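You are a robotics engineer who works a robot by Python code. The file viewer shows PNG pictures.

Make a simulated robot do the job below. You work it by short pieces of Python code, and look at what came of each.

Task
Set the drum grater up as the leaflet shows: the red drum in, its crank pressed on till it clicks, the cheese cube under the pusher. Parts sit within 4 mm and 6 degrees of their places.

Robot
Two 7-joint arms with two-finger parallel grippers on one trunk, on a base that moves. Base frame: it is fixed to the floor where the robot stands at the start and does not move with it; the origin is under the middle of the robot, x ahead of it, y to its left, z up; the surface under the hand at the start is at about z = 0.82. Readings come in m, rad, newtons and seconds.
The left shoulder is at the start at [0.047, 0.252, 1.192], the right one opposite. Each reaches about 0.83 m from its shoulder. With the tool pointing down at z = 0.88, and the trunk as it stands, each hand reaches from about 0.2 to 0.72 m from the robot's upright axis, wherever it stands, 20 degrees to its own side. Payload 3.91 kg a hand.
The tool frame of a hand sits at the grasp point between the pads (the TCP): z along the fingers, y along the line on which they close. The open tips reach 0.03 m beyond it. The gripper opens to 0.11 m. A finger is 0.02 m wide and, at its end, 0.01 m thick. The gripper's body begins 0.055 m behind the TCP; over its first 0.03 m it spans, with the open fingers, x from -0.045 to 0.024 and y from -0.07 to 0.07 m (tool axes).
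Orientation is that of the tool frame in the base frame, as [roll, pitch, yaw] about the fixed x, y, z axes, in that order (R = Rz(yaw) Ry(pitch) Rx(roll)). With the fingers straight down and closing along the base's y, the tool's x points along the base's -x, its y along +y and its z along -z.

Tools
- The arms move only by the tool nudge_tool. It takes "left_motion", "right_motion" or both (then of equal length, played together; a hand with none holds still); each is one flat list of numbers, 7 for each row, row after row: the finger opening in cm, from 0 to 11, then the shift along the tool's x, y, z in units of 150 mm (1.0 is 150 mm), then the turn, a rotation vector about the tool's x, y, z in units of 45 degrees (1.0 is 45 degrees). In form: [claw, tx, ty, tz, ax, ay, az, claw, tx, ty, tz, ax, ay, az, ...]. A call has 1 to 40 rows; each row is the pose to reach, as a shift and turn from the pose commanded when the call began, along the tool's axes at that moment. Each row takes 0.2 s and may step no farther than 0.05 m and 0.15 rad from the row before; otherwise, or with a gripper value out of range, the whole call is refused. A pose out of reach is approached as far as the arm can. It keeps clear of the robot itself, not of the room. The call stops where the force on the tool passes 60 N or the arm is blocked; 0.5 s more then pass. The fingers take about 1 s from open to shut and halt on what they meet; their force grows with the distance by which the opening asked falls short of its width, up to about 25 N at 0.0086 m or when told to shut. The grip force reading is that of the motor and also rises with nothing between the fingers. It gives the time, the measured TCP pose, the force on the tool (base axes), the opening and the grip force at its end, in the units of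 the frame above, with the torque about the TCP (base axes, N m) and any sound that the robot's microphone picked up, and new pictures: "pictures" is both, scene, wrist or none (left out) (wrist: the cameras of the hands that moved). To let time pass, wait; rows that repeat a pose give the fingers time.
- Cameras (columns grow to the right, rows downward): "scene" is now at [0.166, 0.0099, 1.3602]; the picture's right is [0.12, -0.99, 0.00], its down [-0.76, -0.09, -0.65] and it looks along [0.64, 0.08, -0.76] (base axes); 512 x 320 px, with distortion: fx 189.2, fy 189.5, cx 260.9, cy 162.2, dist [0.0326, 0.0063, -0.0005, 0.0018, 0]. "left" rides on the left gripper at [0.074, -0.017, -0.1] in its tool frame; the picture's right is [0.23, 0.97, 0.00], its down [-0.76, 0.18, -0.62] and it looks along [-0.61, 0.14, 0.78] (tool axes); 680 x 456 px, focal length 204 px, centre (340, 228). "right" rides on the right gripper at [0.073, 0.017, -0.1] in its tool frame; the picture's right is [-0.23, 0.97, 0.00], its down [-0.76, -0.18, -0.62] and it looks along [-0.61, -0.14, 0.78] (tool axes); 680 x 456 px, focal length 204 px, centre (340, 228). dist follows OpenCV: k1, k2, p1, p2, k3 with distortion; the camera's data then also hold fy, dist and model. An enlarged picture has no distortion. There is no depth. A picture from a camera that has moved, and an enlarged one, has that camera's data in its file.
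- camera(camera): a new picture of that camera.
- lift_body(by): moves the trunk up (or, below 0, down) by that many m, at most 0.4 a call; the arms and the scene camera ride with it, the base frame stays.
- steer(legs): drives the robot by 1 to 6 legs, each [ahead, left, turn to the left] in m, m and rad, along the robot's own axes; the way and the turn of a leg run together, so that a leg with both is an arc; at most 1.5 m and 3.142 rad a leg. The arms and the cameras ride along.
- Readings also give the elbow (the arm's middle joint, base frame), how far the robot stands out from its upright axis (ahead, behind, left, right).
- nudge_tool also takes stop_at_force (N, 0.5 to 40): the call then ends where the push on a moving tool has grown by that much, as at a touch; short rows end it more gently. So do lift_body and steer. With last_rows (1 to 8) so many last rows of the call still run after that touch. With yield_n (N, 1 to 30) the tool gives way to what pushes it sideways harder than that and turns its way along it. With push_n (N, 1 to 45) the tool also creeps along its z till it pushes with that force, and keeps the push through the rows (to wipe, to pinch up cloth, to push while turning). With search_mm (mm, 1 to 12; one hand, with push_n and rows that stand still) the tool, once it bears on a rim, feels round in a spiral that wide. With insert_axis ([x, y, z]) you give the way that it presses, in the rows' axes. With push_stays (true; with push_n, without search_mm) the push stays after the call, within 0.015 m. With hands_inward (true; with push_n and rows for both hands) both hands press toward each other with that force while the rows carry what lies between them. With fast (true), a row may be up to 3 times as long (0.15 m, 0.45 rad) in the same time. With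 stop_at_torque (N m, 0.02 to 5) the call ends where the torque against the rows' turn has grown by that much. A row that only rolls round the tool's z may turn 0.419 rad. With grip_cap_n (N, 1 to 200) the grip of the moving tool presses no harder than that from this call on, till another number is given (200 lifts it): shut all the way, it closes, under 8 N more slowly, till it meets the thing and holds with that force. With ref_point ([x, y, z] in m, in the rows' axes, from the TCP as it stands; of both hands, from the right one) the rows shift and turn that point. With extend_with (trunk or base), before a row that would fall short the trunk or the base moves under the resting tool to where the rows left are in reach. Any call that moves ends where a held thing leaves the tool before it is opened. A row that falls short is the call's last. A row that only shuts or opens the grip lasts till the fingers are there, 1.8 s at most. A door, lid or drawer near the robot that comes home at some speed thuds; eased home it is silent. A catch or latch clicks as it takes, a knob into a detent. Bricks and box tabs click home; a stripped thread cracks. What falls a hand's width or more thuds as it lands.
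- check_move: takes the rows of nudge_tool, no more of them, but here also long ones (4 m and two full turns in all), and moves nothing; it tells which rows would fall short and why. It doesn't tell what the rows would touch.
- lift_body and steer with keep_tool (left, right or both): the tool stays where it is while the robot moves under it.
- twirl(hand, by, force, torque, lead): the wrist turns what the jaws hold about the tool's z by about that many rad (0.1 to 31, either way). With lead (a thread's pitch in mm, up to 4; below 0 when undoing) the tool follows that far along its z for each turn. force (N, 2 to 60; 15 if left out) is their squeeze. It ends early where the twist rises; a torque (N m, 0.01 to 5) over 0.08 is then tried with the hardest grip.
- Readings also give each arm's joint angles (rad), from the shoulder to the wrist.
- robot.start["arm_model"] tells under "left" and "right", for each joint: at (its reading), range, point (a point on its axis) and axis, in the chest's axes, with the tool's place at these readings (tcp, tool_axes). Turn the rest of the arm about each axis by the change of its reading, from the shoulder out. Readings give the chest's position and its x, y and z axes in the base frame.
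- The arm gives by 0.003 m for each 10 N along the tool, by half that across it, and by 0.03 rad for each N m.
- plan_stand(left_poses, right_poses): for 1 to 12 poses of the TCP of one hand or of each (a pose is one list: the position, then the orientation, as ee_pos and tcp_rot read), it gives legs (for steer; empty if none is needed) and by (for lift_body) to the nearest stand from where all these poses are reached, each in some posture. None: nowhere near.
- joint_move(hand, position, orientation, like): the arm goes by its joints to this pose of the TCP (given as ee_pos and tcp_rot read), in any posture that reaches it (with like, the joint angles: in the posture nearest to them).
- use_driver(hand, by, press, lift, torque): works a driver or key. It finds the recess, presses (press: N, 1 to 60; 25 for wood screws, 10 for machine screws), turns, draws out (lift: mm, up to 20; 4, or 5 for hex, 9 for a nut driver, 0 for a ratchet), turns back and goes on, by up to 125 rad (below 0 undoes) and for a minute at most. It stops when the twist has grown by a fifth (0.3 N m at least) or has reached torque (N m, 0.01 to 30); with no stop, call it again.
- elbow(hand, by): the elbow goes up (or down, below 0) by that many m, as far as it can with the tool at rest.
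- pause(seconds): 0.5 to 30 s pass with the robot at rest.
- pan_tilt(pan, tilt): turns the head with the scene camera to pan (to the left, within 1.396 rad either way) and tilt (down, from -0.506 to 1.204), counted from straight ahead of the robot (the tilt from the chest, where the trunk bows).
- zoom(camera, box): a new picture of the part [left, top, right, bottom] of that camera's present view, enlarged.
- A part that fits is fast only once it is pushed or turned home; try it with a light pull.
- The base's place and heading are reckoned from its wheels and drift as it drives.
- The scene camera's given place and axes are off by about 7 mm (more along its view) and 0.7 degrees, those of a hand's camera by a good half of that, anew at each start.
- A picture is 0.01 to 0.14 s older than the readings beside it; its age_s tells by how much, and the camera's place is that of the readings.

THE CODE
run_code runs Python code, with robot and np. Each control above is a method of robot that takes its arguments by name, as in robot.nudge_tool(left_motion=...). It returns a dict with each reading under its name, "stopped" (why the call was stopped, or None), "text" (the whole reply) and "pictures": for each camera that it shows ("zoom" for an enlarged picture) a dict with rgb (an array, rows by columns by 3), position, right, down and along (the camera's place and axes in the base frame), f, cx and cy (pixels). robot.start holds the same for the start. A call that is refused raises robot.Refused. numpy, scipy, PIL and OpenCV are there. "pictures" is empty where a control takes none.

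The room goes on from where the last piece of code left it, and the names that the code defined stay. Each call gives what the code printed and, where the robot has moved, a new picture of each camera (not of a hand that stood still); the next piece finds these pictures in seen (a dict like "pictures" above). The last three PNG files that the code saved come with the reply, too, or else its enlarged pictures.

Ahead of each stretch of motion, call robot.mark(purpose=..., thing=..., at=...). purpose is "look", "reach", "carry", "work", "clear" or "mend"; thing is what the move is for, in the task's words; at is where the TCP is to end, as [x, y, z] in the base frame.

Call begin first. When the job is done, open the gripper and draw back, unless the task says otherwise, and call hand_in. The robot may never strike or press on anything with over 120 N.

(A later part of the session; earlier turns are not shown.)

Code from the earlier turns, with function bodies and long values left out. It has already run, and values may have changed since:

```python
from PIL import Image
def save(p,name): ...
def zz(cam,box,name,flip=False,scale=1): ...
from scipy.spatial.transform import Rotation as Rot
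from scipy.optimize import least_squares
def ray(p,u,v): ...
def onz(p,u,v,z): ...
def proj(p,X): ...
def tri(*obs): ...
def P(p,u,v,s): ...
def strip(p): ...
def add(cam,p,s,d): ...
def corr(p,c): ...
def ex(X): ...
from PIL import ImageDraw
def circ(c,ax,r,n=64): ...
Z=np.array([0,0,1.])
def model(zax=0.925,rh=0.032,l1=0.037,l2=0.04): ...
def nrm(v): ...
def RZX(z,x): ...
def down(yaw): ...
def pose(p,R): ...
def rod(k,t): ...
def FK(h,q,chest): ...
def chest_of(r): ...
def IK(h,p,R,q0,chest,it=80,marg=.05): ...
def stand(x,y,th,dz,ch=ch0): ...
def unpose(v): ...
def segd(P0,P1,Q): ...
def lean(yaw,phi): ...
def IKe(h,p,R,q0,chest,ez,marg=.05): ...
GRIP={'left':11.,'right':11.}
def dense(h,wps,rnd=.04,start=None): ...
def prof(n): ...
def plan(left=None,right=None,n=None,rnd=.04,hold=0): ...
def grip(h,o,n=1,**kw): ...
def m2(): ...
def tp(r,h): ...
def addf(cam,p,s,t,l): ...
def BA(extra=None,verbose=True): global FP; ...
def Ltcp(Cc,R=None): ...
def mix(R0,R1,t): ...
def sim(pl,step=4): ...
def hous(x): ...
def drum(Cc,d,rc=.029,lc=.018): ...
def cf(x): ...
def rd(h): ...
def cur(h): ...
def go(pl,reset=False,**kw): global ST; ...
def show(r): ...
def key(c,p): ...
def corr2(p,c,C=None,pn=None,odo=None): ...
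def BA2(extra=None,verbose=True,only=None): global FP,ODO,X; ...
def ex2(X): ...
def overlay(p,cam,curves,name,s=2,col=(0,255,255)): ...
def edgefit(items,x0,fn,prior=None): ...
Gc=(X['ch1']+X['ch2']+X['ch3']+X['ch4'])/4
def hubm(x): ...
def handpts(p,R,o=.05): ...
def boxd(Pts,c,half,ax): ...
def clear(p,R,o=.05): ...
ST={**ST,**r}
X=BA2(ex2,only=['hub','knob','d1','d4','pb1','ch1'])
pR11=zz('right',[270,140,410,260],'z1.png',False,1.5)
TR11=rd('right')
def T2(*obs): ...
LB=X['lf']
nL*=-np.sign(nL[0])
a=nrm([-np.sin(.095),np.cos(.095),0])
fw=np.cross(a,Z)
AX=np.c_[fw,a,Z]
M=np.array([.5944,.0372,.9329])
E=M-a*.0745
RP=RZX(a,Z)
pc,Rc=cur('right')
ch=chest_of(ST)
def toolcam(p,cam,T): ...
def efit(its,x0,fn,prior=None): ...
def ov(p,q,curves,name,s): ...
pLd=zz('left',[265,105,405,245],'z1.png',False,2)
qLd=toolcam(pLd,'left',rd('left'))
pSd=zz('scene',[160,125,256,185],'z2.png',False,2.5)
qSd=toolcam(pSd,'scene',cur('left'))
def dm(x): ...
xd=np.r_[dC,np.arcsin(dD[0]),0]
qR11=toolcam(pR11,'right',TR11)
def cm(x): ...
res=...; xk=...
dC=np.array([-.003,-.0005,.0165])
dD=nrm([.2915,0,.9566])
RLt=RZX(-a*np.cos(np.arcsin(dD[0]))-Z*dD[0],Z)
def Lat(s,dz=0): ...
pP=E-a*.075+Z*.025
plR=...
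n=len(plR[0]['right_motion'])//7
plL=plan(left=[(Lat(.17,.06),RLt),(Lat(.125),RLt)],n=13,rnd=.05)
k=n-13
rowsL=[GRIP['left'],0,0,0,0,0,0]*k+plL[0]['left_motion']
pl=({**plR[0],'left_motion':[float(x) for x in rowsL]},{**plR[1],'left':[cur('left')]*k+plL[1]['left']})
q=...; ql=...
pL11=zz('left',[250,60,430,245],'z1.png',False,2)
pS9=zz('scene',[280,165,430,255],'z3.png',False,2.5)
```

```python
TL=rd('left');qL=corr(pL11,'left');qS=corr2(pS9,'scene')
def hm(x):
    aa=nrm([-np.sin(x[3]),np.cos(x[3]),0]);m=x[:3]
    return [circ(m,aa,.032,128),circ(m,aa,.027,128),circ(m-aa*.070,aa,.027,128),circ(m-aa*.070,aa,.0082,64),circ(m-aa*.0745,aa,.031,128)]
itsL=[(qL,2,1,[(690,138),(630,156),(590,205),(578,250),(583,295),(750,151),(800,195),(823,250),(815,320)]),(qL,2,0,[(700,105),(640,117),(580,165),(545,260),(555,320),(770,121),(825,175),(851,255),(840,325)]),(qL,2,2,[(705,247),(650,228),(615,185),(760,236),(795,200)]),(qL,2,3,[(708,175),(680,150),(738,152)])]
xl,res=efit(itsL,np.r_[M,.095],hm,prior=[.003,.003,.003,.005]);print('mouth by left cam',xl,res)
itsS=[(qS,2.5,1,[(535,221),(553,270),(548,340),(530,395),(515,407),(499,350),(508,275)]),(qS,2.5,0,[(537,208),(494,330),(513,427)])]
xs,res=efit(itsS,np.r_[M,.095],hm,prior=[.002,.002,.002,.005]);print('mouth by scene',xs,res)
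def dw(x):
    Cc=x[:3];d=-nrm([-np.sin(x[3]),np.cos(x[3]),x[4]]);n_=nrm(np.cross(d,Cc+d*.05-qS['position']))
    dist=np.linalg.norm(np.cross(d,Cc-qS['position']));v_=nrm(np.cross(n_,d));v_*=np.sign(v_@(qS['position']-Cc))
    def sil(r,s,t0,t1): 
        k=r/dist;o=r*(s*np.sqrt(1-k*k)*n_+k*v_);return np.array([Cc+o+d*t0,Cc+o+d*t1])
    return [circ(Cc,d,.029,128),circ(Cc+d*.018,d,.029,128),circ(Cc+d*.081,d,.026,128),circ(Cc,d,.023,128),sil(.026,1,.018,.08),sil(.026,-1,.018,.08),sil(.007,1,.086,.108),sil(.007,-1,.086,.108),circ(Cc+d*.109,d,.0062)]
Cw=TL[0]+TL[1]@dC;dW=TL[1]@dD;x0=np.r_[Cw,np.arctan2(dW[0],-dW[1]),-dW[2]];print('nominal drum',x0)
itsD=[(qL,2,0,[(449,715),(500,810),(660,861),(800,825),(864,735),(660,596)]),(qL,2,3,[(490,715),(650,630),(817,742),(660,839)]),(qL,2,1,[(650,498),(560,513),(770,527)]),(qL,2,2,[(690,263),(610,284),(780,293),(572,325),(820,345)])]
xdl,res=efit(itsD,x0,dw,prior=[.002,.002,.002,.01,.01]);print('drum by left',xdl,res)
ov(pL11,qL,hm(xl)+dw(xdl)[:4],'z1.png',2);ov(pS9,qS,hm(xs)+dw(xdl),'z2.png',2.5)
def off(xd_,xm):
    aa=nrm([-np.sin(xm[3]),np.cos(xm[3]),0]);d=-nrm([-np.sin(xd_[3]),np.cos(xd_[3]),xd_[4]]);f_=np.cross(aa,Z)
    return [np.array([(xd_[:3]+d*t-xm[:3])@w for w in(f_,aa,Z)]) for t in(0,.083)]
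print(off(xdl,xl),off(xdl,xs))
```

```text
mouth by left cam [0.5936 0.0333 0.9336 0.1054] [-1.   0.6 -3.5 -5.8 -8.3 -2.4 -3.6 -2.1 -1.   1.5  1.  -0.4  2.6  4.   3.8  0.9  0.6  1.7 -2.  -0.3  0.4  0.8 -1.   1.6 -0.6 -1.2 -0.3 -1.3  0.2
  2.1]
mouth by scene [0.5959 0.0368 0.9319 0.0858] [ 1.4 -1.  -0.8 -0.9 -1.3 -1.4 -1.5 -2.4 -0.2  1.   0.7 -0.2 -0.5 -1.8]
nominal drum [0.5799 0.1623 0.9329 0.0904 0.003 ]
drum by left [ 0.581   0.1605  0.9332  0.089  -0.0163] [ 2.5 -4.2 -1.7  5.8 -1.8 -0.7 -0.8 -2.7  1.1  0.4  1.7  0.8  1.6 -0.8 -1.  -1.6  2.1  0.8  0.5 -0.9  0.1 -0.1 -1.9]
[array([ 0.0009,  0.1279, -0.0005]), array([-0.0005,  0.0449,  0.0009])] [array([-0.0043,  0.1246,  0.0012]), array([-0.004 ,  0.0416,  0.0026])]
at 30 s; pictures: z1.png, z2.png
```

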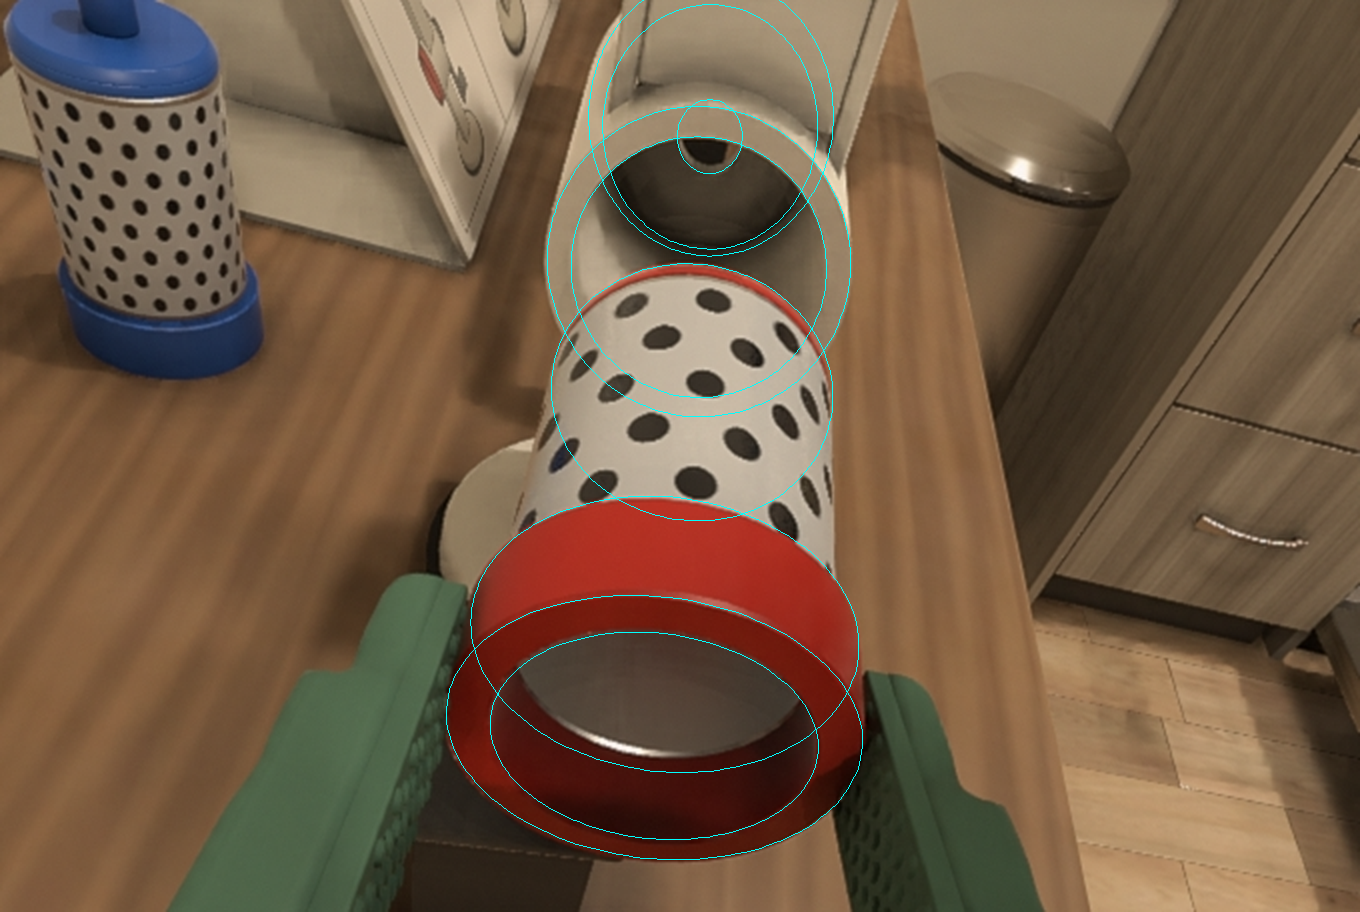

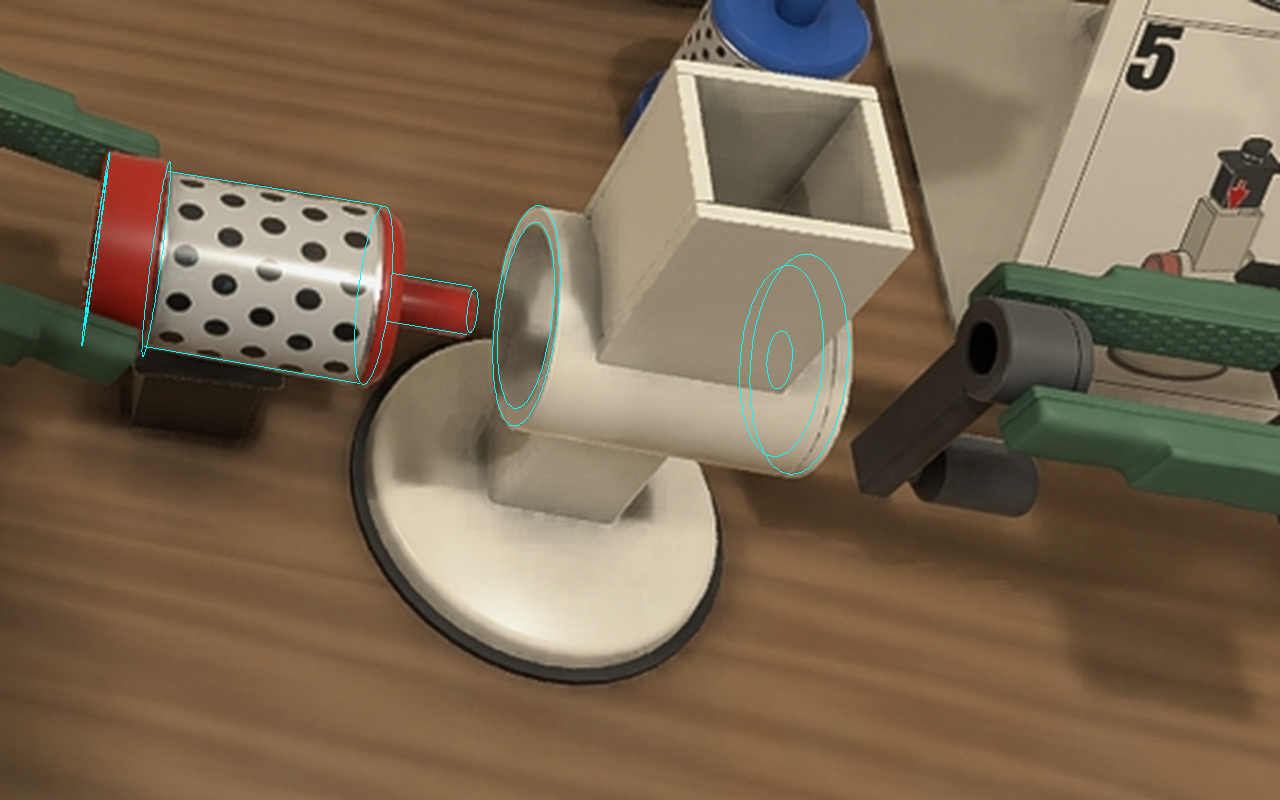

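```python
def jointfit(itsHL,itsHS,itsDL,itsDS,qL,qS,xh0,xd0):
    def one(cs,q,s,i,uv):
        c=(proj(q,cs[i])+.5)*s-.5;r=[]
        for w in np.array(uv,float):
            A_,B_=c[:-1],c[1:];d=B_-A_;t=np.clip(((w-A_)*d).sum(1)/np.maximum((d*d).sum(1),1e-9),0,1);v=w-(A_+t[:,None]*d);k=np.argmin((v*v).sum(1))
            r.append(np.sign(d[k,0]*v[k,1]-d[k,1]*v[k,0])*np.linalg.norm(v[k])/s)
        return r
    pri=np.r_[.002,.002,.0015,.005,.0005,.0005, .002,.002,.002,.008,.008, .0015,.0015,.0015,.003,.003,.003]
    def un(dx):
        dx=dx*.001;xh_=np.r_[xh0,.027,.032]+dx[:6];xd_=xd0+dx[6:11];q=dict(qL);Rn=Rot.from_rotvec(dx[14:17]).as_matrix();q['position']=qL['position']+dx[11:14]
        for k in('right','down','along'): q[k]=Rn@qL[k]
        return xh_,xd_,q
    def f(dx):
        xh_,xd_,q=un(dx);aa=nrm([-np.sin(xh_[3]),np.cos(xh_[3]),0]);m=xh_[:3]
        H_=[circ(m,aa,xh_[5],128),circ(m,aa,xh_[4],128),circ(m-aa*.070,aa,xh_[4],128),circ(m-aa*.070,aa,.008,64),circ(m-aa*.0745,aa,xh_[5]-.001,128)];D_=dw(xd_);r=[]
        for _,s,i,uv in itsHL: r+=one(H_,q,s,i,uv)
        for _,s,i,uv in itsHS: r+=one(H_,qS,s,i,uv)
        for _,s,i,uv in itsDL: r+=one(D_,q,s,i,uv)
        for _,s,i,uv in itsDS: r+=one(D_,qS,s,i,uv)
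        return np.r_[np.array(r)/.7,dx*.001/pri]
    s=least_squares(f,np.zeros(17),loss='soft_l1',f_scale=2);return un(s.x),s.x.round(1),s.fun.round(1)
itsDS=[(qS,2.5,4,[(175,173),(280,191),(378,207)]),(qS,2.5,5,[(150,347),(260,367),(355,385)]),(qS,2.5,6,[(410,282),(465,289)]),(qS,2.5,7,[(405,327),(462,336)]),(qS,2.5,0,[(97,205),(84,295)]),(qS,2.5,8,[(476,312)])]
c_=dw(xdl);u4=proj(qS,c_[4])[0];u5=proj(qS,c_[5])[0]
if u4[1]>u5[1]: itsDS=[(q_,s_,{4:5,5:4,6:7,7:6}.get(i_,i_),uv_) for q_,s_,i_,uv_ in itsDS]
(xh2,xd2,qL2),dx,res=jointfit(itsL,itsS+[(qS,2.5,4,[(852,365),(835,440),(808,476)])],itsD,itsDS,qL,qS,np.r_[M,.095],x0)
print(xh2,xd2,dx);print(res);print(off(xd2,xh2))
```

```text
[0.5929 0.0374 0.9353 0.0985 0.0263 0.0319] [ 0.5808  0.1615  0.933   0.0839 -0.0174] [ -1.5   0.2   2.4   3.5  -0.7  -0.1   0.8  -0.9   0.1  -6.5 -20.4   0.    1.3  -0.4  -3.   -0.2  -3.1]
[ 1.2  2.  -1.3 -3.2 -5.3  0.3 -0.7 -0.   0.2 -0.  -0.5 -1.7  0.3  1.3  1.8 -0.3 -0.7 -0.1 -0.7  0.9  1.7  1.1 -0.2  1.3  0.3 -1.1  3.  -0.5 -1.3
 -1.8 -1.1 -0.3 -0.5 -0.6 -0.1 -1.   0.2  0.5  2.2  1.8 -3.1 -1.1  4.2 -1.3 -0.  -0.5 -1.5  0.7  0.3  1.4  0.7  1.3 -1.2 -1.5 -1.4  0.8  0.6 -0.4
  0.1  0.2 -0.6 -0.4  0.1  2.2  1.   0.4 -0.1 -0.6 -0.4 -1.  -0.8  0.1  1.6  0.7 -1.4 -0.1  0.4 -0.4  0.1 -0.8 -2.6  0.   0.8 -0.3 -1.  -0.1 -1. ]
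[array([ 0.0001,  0.1246, -0.0023]), array([-0.0011,  0.0416, -0.0008])]
at 30 s; pictures: none, as the robot has not moved
```

```python
robot.mark(purpose='carry',thing='red drum into the grater',at=list(map(float,Lat(.018))))
p_,R_=cur('left');Cc=p_+R_@dC
dR=Rot.from_rotvec(Z*.007+fw*.007).as_matrix();print('nose moves',dR@(R_@dD)-R_@dD)
R2=dR@R_;C2=Cc-a*.034+fw*.0003+Z*.0017
r=go(plan(left=[(C2-R2@dC,R2)],n=4),pictures='wrist')
pL12=zz('left',[265,85,415,240],'z1.png',False,2)
pS10=zz('scene',[300,170,390,230],'z2.png',False,2.5)
```

```text
nose moves [ 0.007   0.0007 -0.007 ]
left read-pred [ 0.0006 -0.0009  0.0002] [-0.003 -0.     0.001]
right read-pred [-0.0016  0.0012 -0.0021] [-0.001 -0.002 -0.003]
stopped: None
clock: 31.0
left_ee_pos: [0.5839, 0.1418, 0.9426]
left_tcp_rot: [3.141, -1.27, -1.469]
left_contact_force: [-0.4, 0.8, -0.7]
left_wrist_torque: [0.0, 0.0, 0.01]
left_opening: 0.0569
left_finger_force: 24.7
left_joint angles: [1.443, 0.553, -1.511, 1.703, 2.33, -0.497, 1.838]
left_elbow: [0.3774, 0.5631, 1.0522]
right_ee_pos: [0.6063, -0.1099, 0.9549]
right_tcp_rot: [2.21, -1.567, 2.594]
right_contact_force: [-0.2, -0.4, -0.3]
right_wrist_torque: [-0.06, 0.03, 0.0]
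right_opening: 0.0272
right_finger_force: 24.9
right_joint angles: [1.749, 1.243, -2.093, 1.611, 0.232, 1.182, -2.33]
right_elbow: [0.4138, -0.4084, 1.1525]
robot x, y, heading: [0.1421, 0.1135, 0.176]
at 31 s; pictures: scene, left, z1.png, z2.png
```

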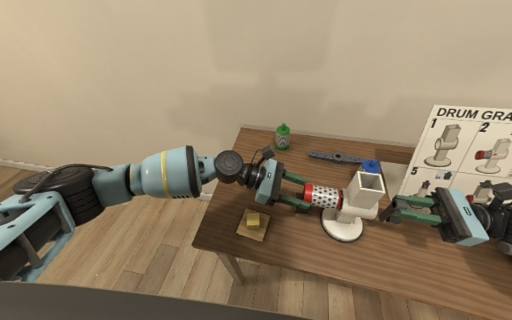

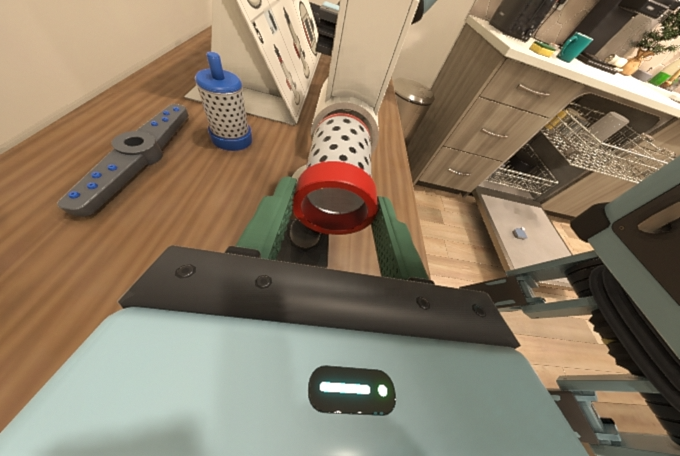

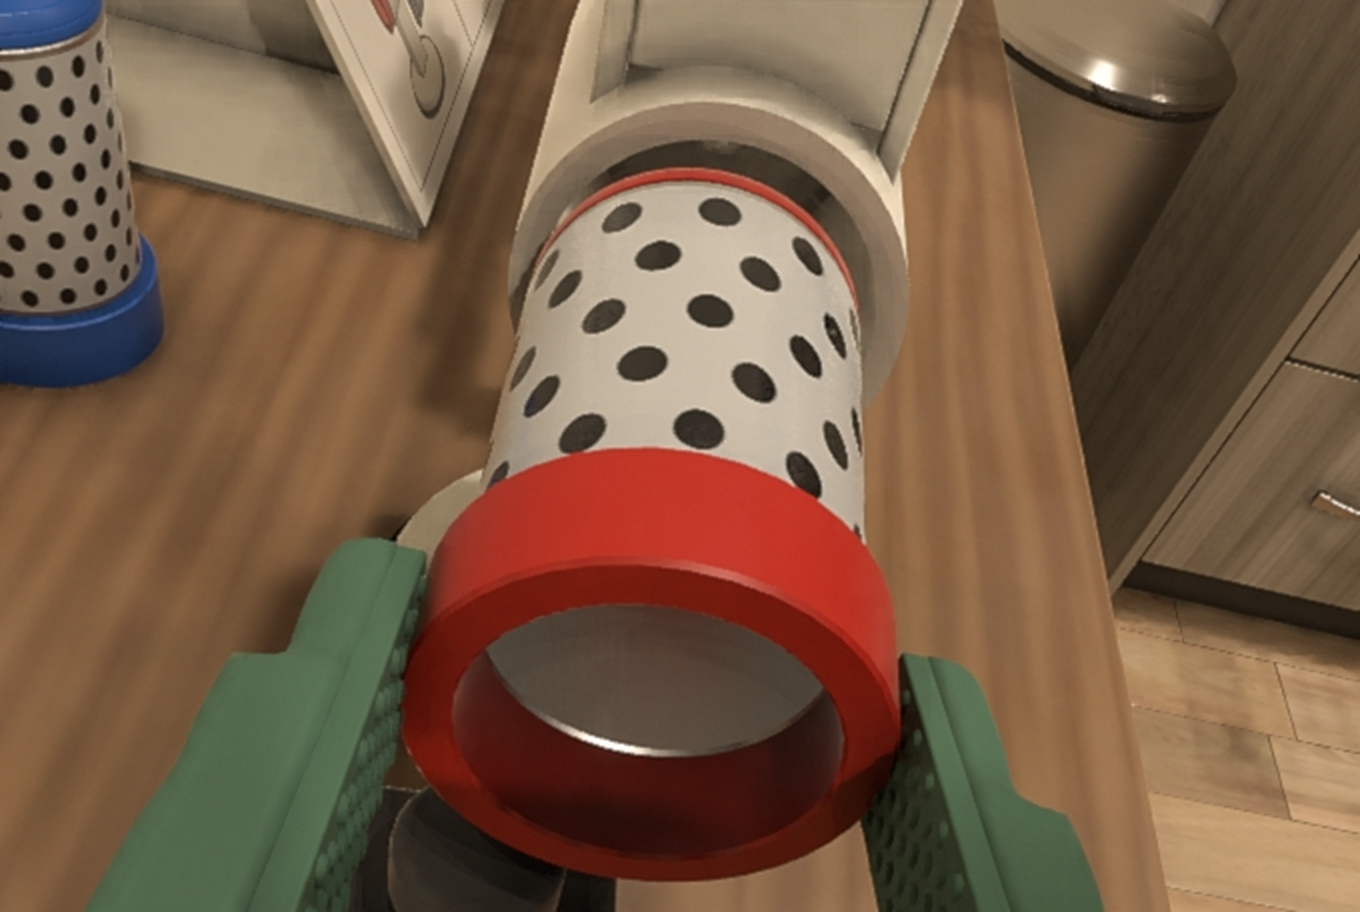

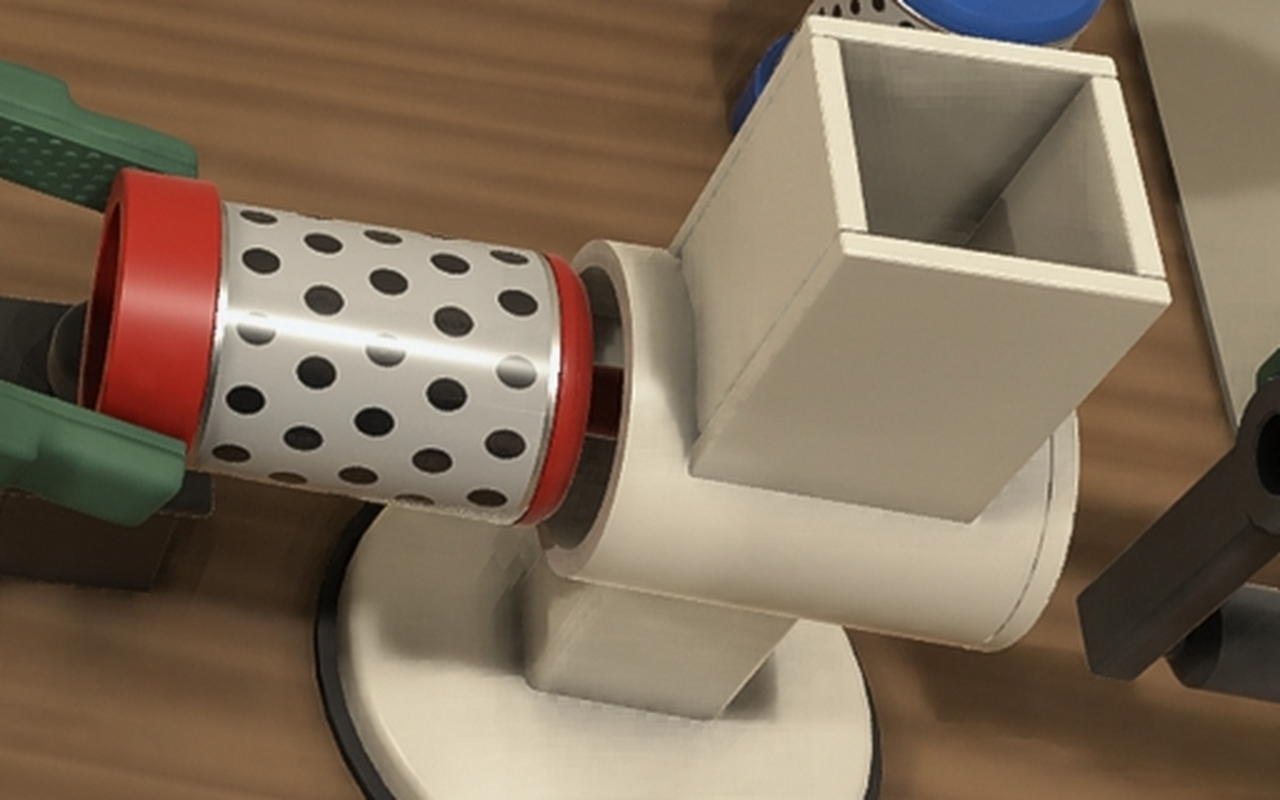

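```python
TL=rd('left');qL=corr(pL12,'left');qS=corr2(pS10,'scene')
Cw=TL[0]+TL[1]@dC;dW=TL[1]@dD;x0=np.r_[Cw,np.arctan2(dW[0],-dW[1]),-dW[2]]
iHL=[(qL,2,1,[(710,139),(650,148),(595,180),(770,152),(825,186),(862,245),(872,300)]),(qL,2,0,[(710,101),(640,111),(570,152),(520,225),(509,290),(790,118),(860,170),(900,240),(906,310),(885,375)])]
iHS=[(qS,2.5,1,[(597,267),(618,300),(625,370),(612,460),(585,532),(565,548)]),(qS,2.5,0,[(600,240),(634,330),(618,480),(565,577),(540,545)]),(qS,2.5,4,[(1079,460),(1060,570),(1020,638)])]
iDL=[(qL,2,0,[(404,690),(450,805),(660,881),(830,835),(898,730),(630,563)]),(qL,2,3,[(452,705),(640,603),(844,745),(660,856)]),(qL,2,1,[(640,447),(540,463),(770,480)]),(qL,2,2,[(690,168),(610,186),(780,195),(560,225),(845,262)])]
iDS=[(qS,2.5,4,[(228,203),(390,229),(540,253)]),(qS,2.5,5,[(195,468),(360,498),(510,524)]),(qS,2.5,6,[(605,367)]),(qS,2.5,7,[(600,437)]),(qS,2.5,0,[(125,169),(100,240),(81,360),(119,260)])]
c_=dw(x0)
if proj(qS,c_[4])[0][1]>proj(qS,c_[5])[0][1]: iDS=[(q_,s_,{4:5,5:4,6:7,7:6}.get(i_,i_),uv_) for q_,s_,i_,uv_ in iDS]
(xh3,xd3,qL3),dx,res=jointfit(iHL,iHS,iDL,iDS,qL,qS,np.r_[M,.095],x0)
print(x0,'\n',xh3,xd3,dx);print(res);print(off(xd3,xh3))
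```

```text
[0.5859 0.1271 0.9348 0.1012 0.005 ] 
 [0.5927 0.0374 0.9353 0.0905 0.0265 0.0317] [ 0.5861  0.1275  0.9352  0.0941 -0.0079] [ -1.7   0.2   2.4  -4.5  -0.5  -0.3   0.2   0.5   0.3  -7.1 -12.9  -0.3   1.9   0.1   3.    0.3  -4.4]
[ 0.6  0.1 -0.7  0.4  1.1 -0.8 -1.  -0.4 -0.6 -1.1 -0.4  0.6  0.5 -0.   0.4 -0.2 -0.8  0.7 -0.4  0.2 -1.1 -1.4  0.   0.6  0.2 -0.6  0.3  0.4  1.7
  0.8  1.   2.2 -1.3 -0.9  4.  -1.2 -0.1 -0.8 -3.3 -0.1 -0.1  1.2  0.3  5.1 -1.2 -0.7 -0.  -0.1 -0.4  0.6  0.8  0.9 -1.2 -0.5 -0.6  2.3 -0.2 -1.9
  0.4 -0.4  1.3 -0.9  0.1  1.6 -0.9 -1.1 -0.6  0.1  0.2  0.2 -0.9 -1.6 -0.2  1.2  0.1  1.   0.1 -1.5]
[array([ 0.0016,  0.0903, -0.0001]), array([0.0019, 0.0074, 0.0005])]
at 31 s; pictures: none, as the robot has not moved
```

```python
p_,R_=cur('left');a=nrm([-np.sin(.094),np.cos(.094),0]);fw=np.cross(a,Z)
def rows(h,pts,g=None):
    p0,R0=cur(h);o=[]
    for d in pts: o+=[GRIP[h] if g is None else g]+list(R0.T@d/.15)+[0,0,0]
    return {h+'_motion':[float(x) for x in o]}
c=-fw*.0016-Z*.0003
pts=[c-a*.002]+[c-a*s for s in np.linspace(.006,.068,14)]
r=go(rows('left',pts),stop_at_force=3.5,pictures='both')
pS11=zz('scene',[305,170,401,230],'z2.png',False,2.5)
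pL13=zz('left',[265,85,415,240],'z1.png',False,1.5)
```

```text
left read-pred [ 0.0001  0.0019 -0.0011] [-0.004  0.    -0.003]
right read-pred [-0.0011  0.0007 -0.0014] [-0.    -0.001  0.001]
stopped: None
clock: 34.3
left_ee_pos: [0.5884, 0.0765, 0.9411]
left_tcp_rot: [3.138, -1.272, -1.47]
left_contact_force: [-0.4, 0.1, 0.5]
left_wrist_torque: [-0.01, -0.01, 0.0]
left_opening: 0.0569
left_finger_force: 25.5
left_joint angles: [1.504, 0.382, -1.606, 1.634, 2.321, -0.379, 1.897]
left_elbow: [0.4131, 0.5127, 1.0577]
right_ee_pos: [0.6063, -0.11, 0.9549]
right_tcp_rot: [2.205, -1.568, 2.602]
right_contact_force: [0.4, 0.3, -0.3]
right_wrist_torque: [0.0, 0.0, -0.02]
right_opening: 0.0272
right_finger_force: 24.8
right_joint angles: [1.751, 1.243, -2.093, 1.613, 0.232, 1.182, -2.33]
right_elbow: [0.4138, -0.4084, 1.1525]
robot x, y, heading: [0.1421, 0.1134, 0.176]
at 34 s; pictures: scene, left, z2.png, z1.png
```

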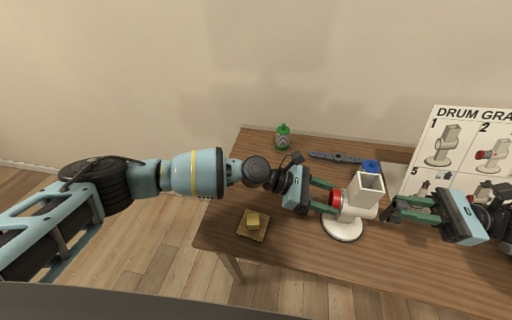

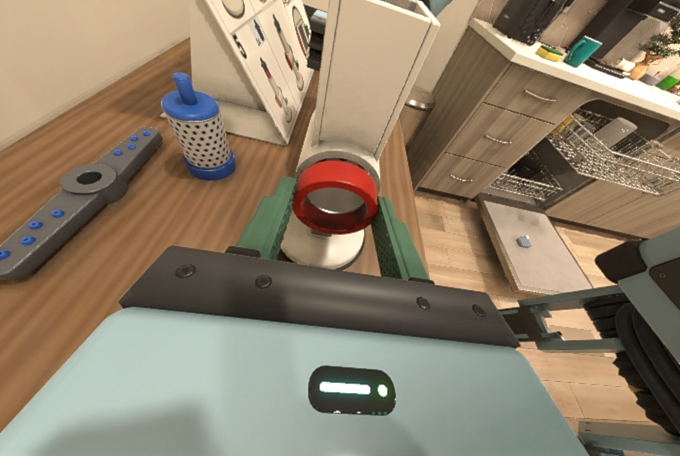

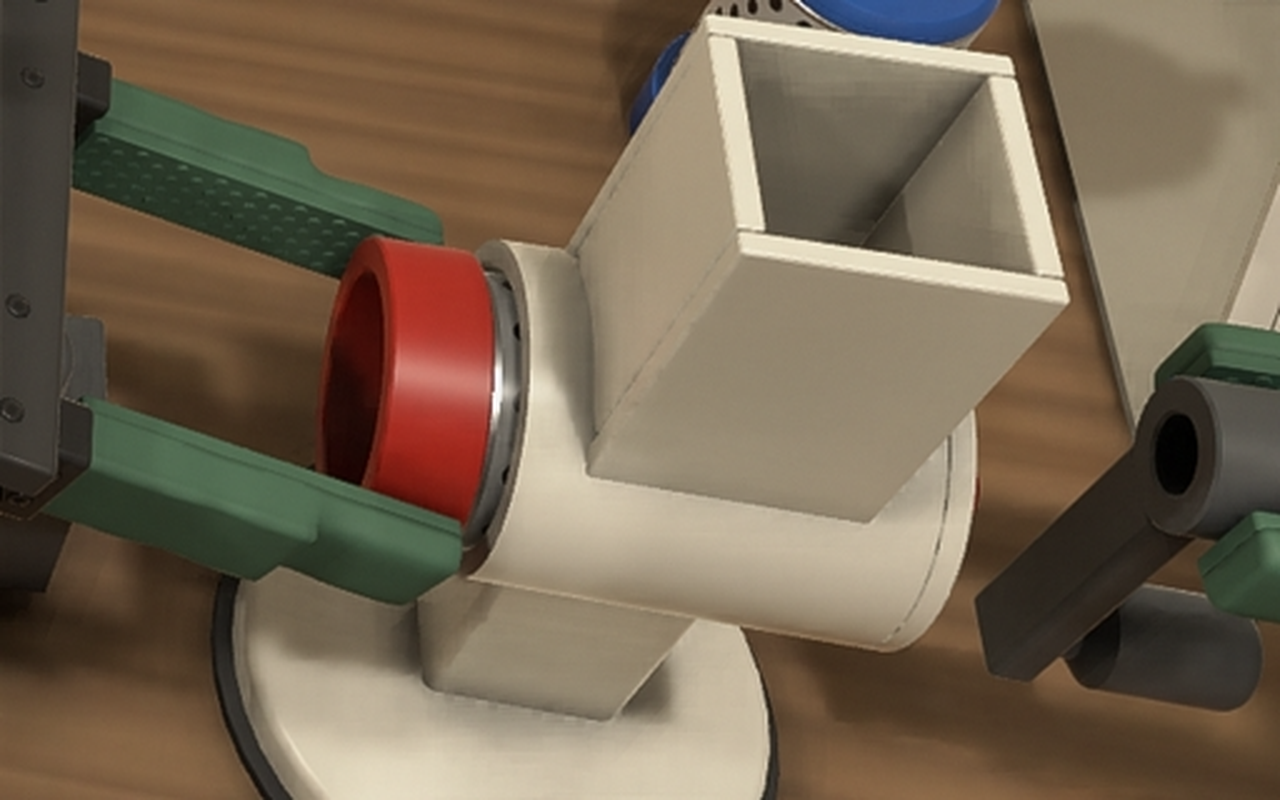

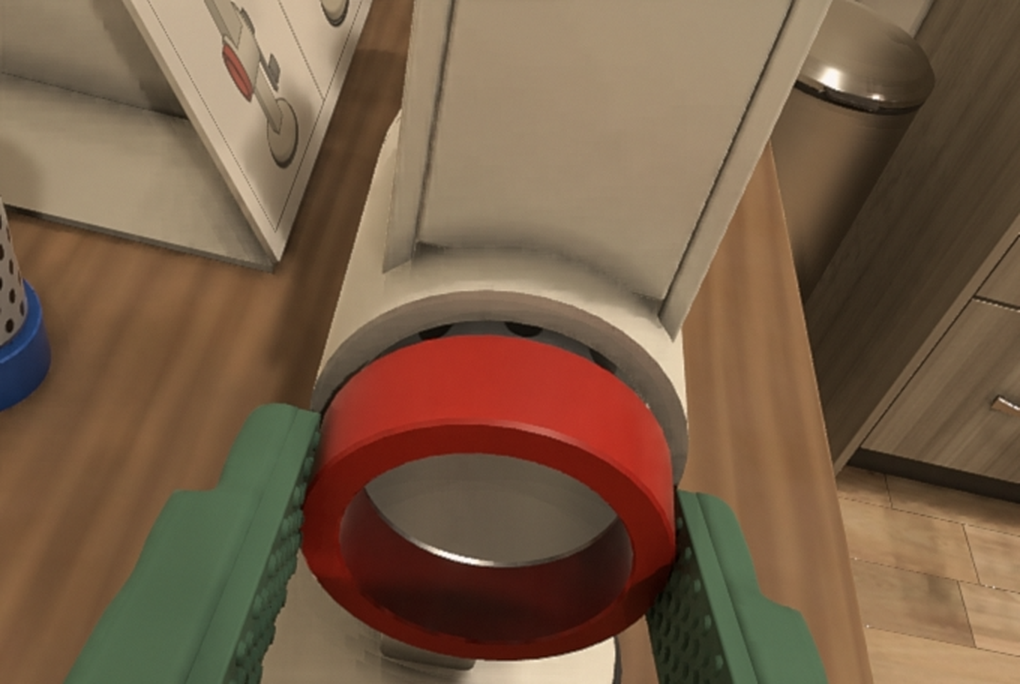

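```python
pb=cur('left')[0]
r=go(rows('left',[-a*s for s in (.002,.0035,.0045,.0053,.0061,.0069,.0077)]),stop_at_force=2.5,pictures='both')
print('moved',(cur('left')[0]-pb)@a)
pS12=zz('scene',[320,175,416,235],'z2.png',False,2.5)
pR13=zz('right',[280,135,400,235],'z1.png',False,2)
```

```text
left read-pred [-0.0001  0.0036 -0.0003] [-0.003  0.    -0.002]
right read-pred [-0.0008  0.0006 -0.001 ] [-0.    -0.     0.001]
stopped: stopped in row 6 (left hand): the force on the tool changed by as much as was asked; the commanded pose now lies on the row's line, as far along as the tool got
clock: 36.0
left_ee_pos: [0.5889, 0.0711, 0.9415]
left_tcp_rot: [3.138, -1.272, -1.47]
left_contact_force: [-0.1, 0.5, -0.4]
left_wrist_torque: [0.03, 0.04, -0.01]
left_opening: 0.0569
left_finger_force: 24.2
left_joint angles: [1.508, 0.372, -1.609, 1.628, 2.318, -0.37, 1.904]
left_elbow: [0.4149, 0.5093, 1.0609]
right_ee_pos: [0.6063, -0.1099, 0.9549]
right_tcp_rot: [2.239, -1.568, 2.568]
right_contact_force: [-0.5, 0.0, 0.6]
right_wrist_torque: [-0.03, 0.0, 0.0]
right_opening: 0.0272
right_finger_force: 25.1
right_joint angles: [1.751, 1.243, -2.093, 1.613, 0.232, 1.182, -2.33]
right_elbow: [0.4138, -0.4084, 1.1525]
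robot x, y, heading: [0.1421, 0.1134, 0.176]
stopped in row 6 (left hand): the force on the tool changed by as much as was asked; the commanded pose now lies on the row's line, as far along as the tool got
moved -0.004116034433403921
at 36 s; pictures: scene, left, z2.png, z1.png
```

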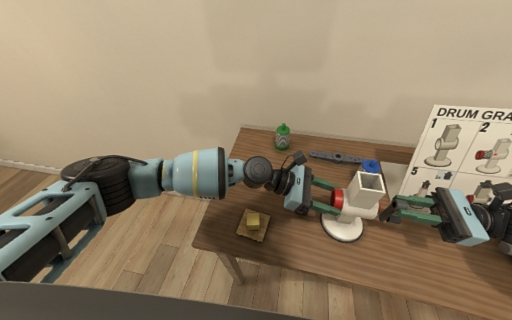

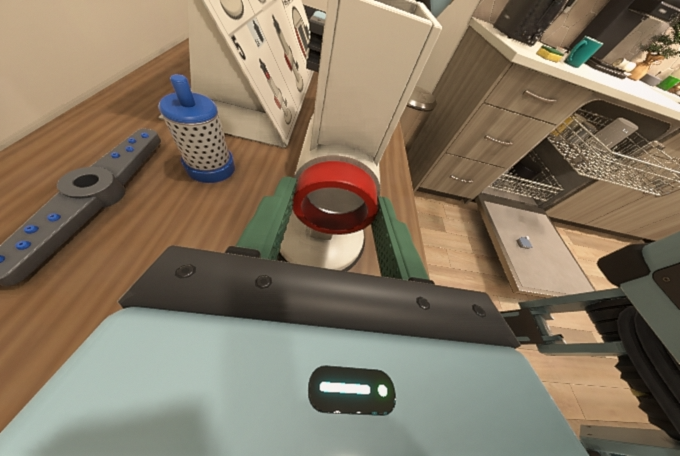

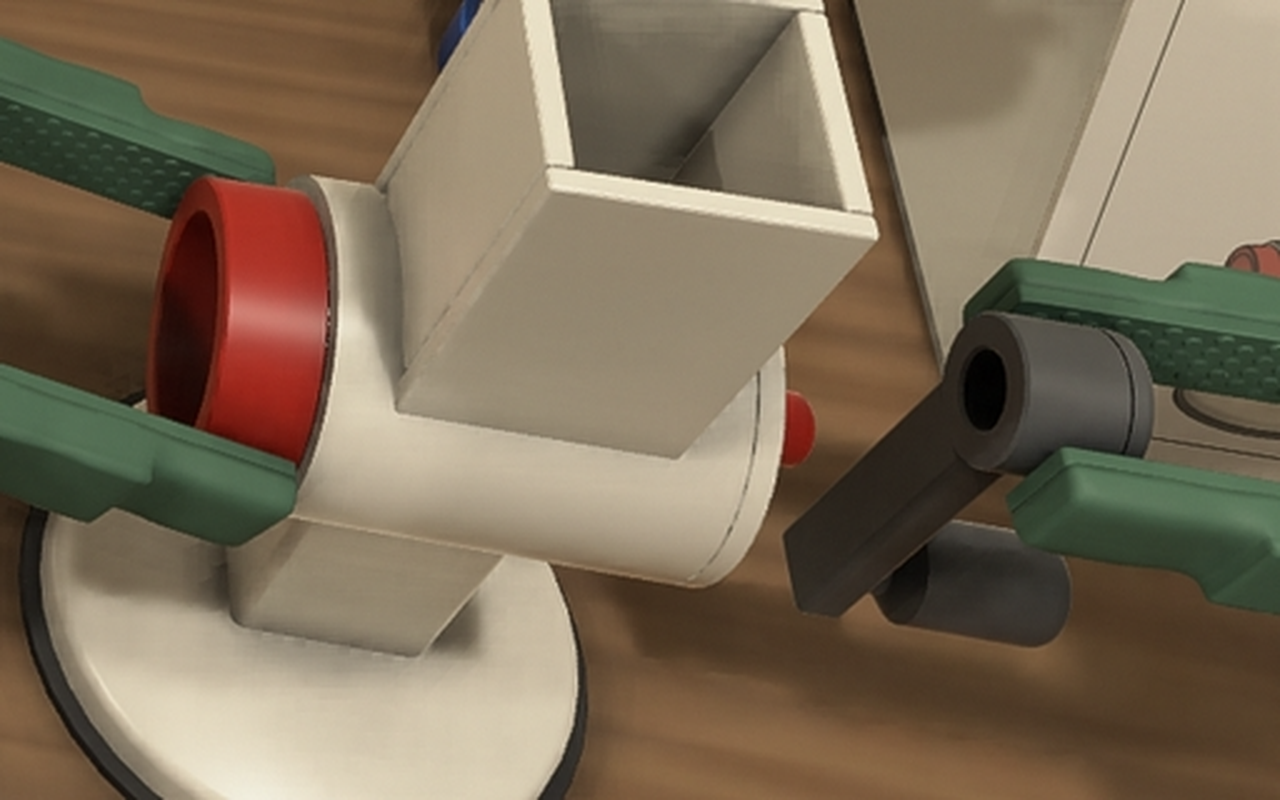

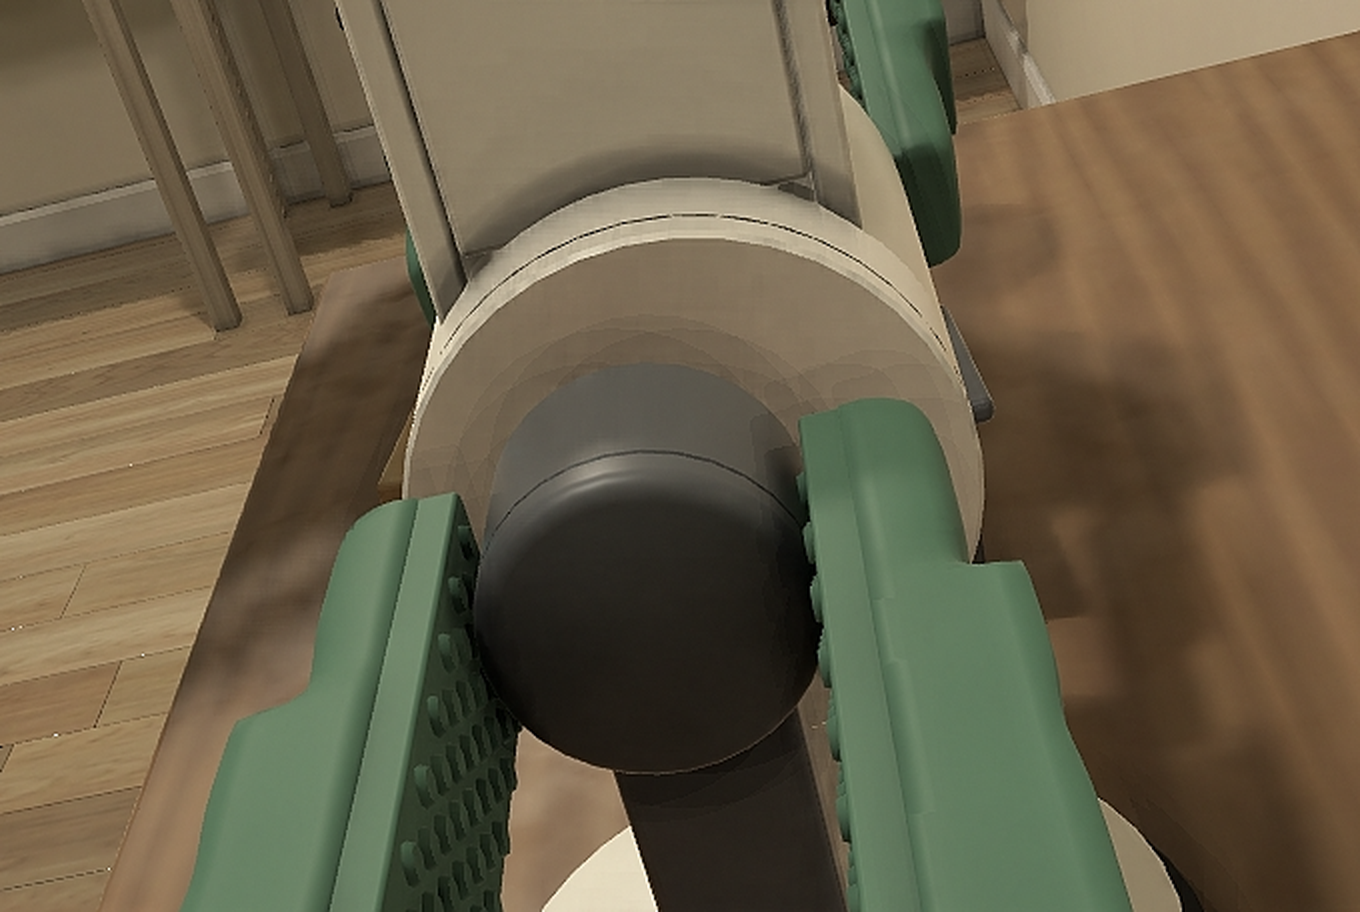

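```python
def curve_res(c3,q,s,uv):
    c=(proj(q,c3)+.5)*s-.5;r=[]
    for w in np.array(uv,float):
        A_,B_=c[:-1],c[1:];d=B_-A_;t=np.clip(((w-A_)*d).sum(1)/np.maximum((d*d).sum(1),1e-9),0,1);v=w-(A_+t[:,None]*d);k=np.argmin((v*v).sum(1))
        r.append(np.sign(d[k,0]*v[k,1]-d[k,1]*v[k,0])*np.linalg.norm(v[k])/s)
    return r
def crankfit(oS,oR,pS,pR,sS=2.5,sR=2):
    qS=corr2(pS,'scene');qR0=corr(pR,'right');TR=rd('right');K0=TR[0]+TR[1]@[0,0,.0335];d0=TR[1][:,2];E0=np.array([.5935,.0374,.935])-a*.0745
    pri=np.r_[.0015,.002,.0015,.003, .002,.002,.002,.008,.008, .0015,.0015,.0015,.003,.003,.003, .001,.001,.0005,.0005]
    def un(dx):
        dx=dx*.001;Ee=E0+dx[:3];aa=rod(Z,dx[3])@a;K=K0+dx[4:7];d=nrm(d0+fw*dx[7]+Z*dx[8]);q=dict(qR0);Rn=Rot.from_rotvec(dx[12:15]).as_matrix();q['position']=qR0['position']+dx[9:12]
        for k in('right','down','along'): q[k]=Rn@qR0[k]
        ls=.0175+dx[15];lg=.015+dx[16];rh=.014+dx[17];rs=.0074+dx[18]
        cs=dict(plate=circ(Ee,aa,.031,128),groove=circ(Ee+aa*.0045,aa,.032,128),tip=circ(Ee-aa*(ls-.001),aa,.007,64),face=circ(K,d,rh,96),sock=circ(K,d,rs,64),hg=circ(K-d*lg,d,rh,96),cap=circ(K-d*(lg+.002),d,rh-.0002,96),mouth=circ(Ee+aa*.0745,aa,.032,128))
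        return cs,q,Ee,aa,K,d,ls
    def f(dx):
        cs,q,*_=un(dx);r=[]
        for k,uv in oS.items(): r+=curve_res(cs[k],qS,sS,uv)
        for k,uv in oR.items(): r+=curve_res(cs[k],q,sR,uv)
        return np.r_[np.array(r)/.7,dx*.001/pri]
    s=least_squares(f,np.zeros(19),loss='soft_l1',f_scale=2);cs,q,Ee,aa,K,d,ls=un(s.x)
    print(s.x.round(1));print(s.fun.round(1));f_=np.cross(aa,Z)
    o=np.array([(K-Ee)@w for w in(f_,aa,Z)]);print('E',Ee,'socket offset fw,a,z',o,'tilt',d@f_,d[2],'spigot',ls)
    ov(pS,qS,cs.values(),'z1.png',sS);ov(pR,q,cs.values(),'z2.png',sR);return o,d,aa
oS=dict(sock=[(989,347),(963,392),(978,431),(1006,387)],face=[(995,312),(945,385),(985,472),(1024,385)],hg=[(1105,327),(1132,390),(1122,447)],tip=[(795,392),(814,425),(805,457),(790,465)],groove=[(757,380),(750,470),(720,550),(693,583)],mouth=[(310,176),(338,260),(325,430),(298,505)])
oR=dict(plate=[(690,238),(560,271),(470,340),(412,450),(820,264),(920,345),(972,450)],groove=[(690,214),(560,242),(470,312),(820,240),(920,318)],face=[(650,362),(570,380),(515,428),(740,385),(785,425)],hg=[(650,451),(560,470),(500,520),(740,470),(795,515)],cap=[(650,774),(560,748),(490,675),(750,750),(800,700)])
o,d,aa=crankfit(oS,oR,pS12,pR13)
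print('chute corner check',(proj(corr2(pS12,'scene'),X['ch1'])+.5)*2.5-.5,(proj(corr2(pS11,'scene'),X['ch1'])+.5)*2.5-.5)
```

```text
[  0.1  -0.3  -0.8   6.    2.2   1.1   0.9   1.2 -16.2   0.6  -0.7   1.3   0.5   0.9   0.3  -0.3   1.3   0.1   0. ]
[ 0.9 -0.7 -0.2 -0.6 -0.1 -1.3  0.8 -2.5  2.3  0.2 -1.6 -0.7  0.1 -0.8 -0.7 -0.9 -0.1  0.1  2.1  0.7 -1.2  0.3  2.8 -1.7  0.4  1.3  0.  -1.8  1.5
 -0.2 -0.1 -1.   1.6 -0.5  1.6  0.2 -1.  -0.6  0.1  1.   1.  -0.4 -0.6 -0.6  0.2 -1.6  0.8  2.1 -2.3  1.   0.1 -0.2 -0.5  2.   1.1  0.5  0.5  0.2
 -2.   0.4 -0.4  0.9  0.2  0.3  0.1 -0.3  1.3  0.1  0. ]
E [ 0.6006 -0.0371  0.9342] socket offset fw,a,z [ 0.0009 -0.0387  0.0215] tilt 0.006639897991778795 -0.017922602445260737 spigot 0.017219698329979286
chute corner check [[549.2051 184.7432]] [[740.2287 248.4782]]
at 36 s; pictures: z1.png, z2.png
```

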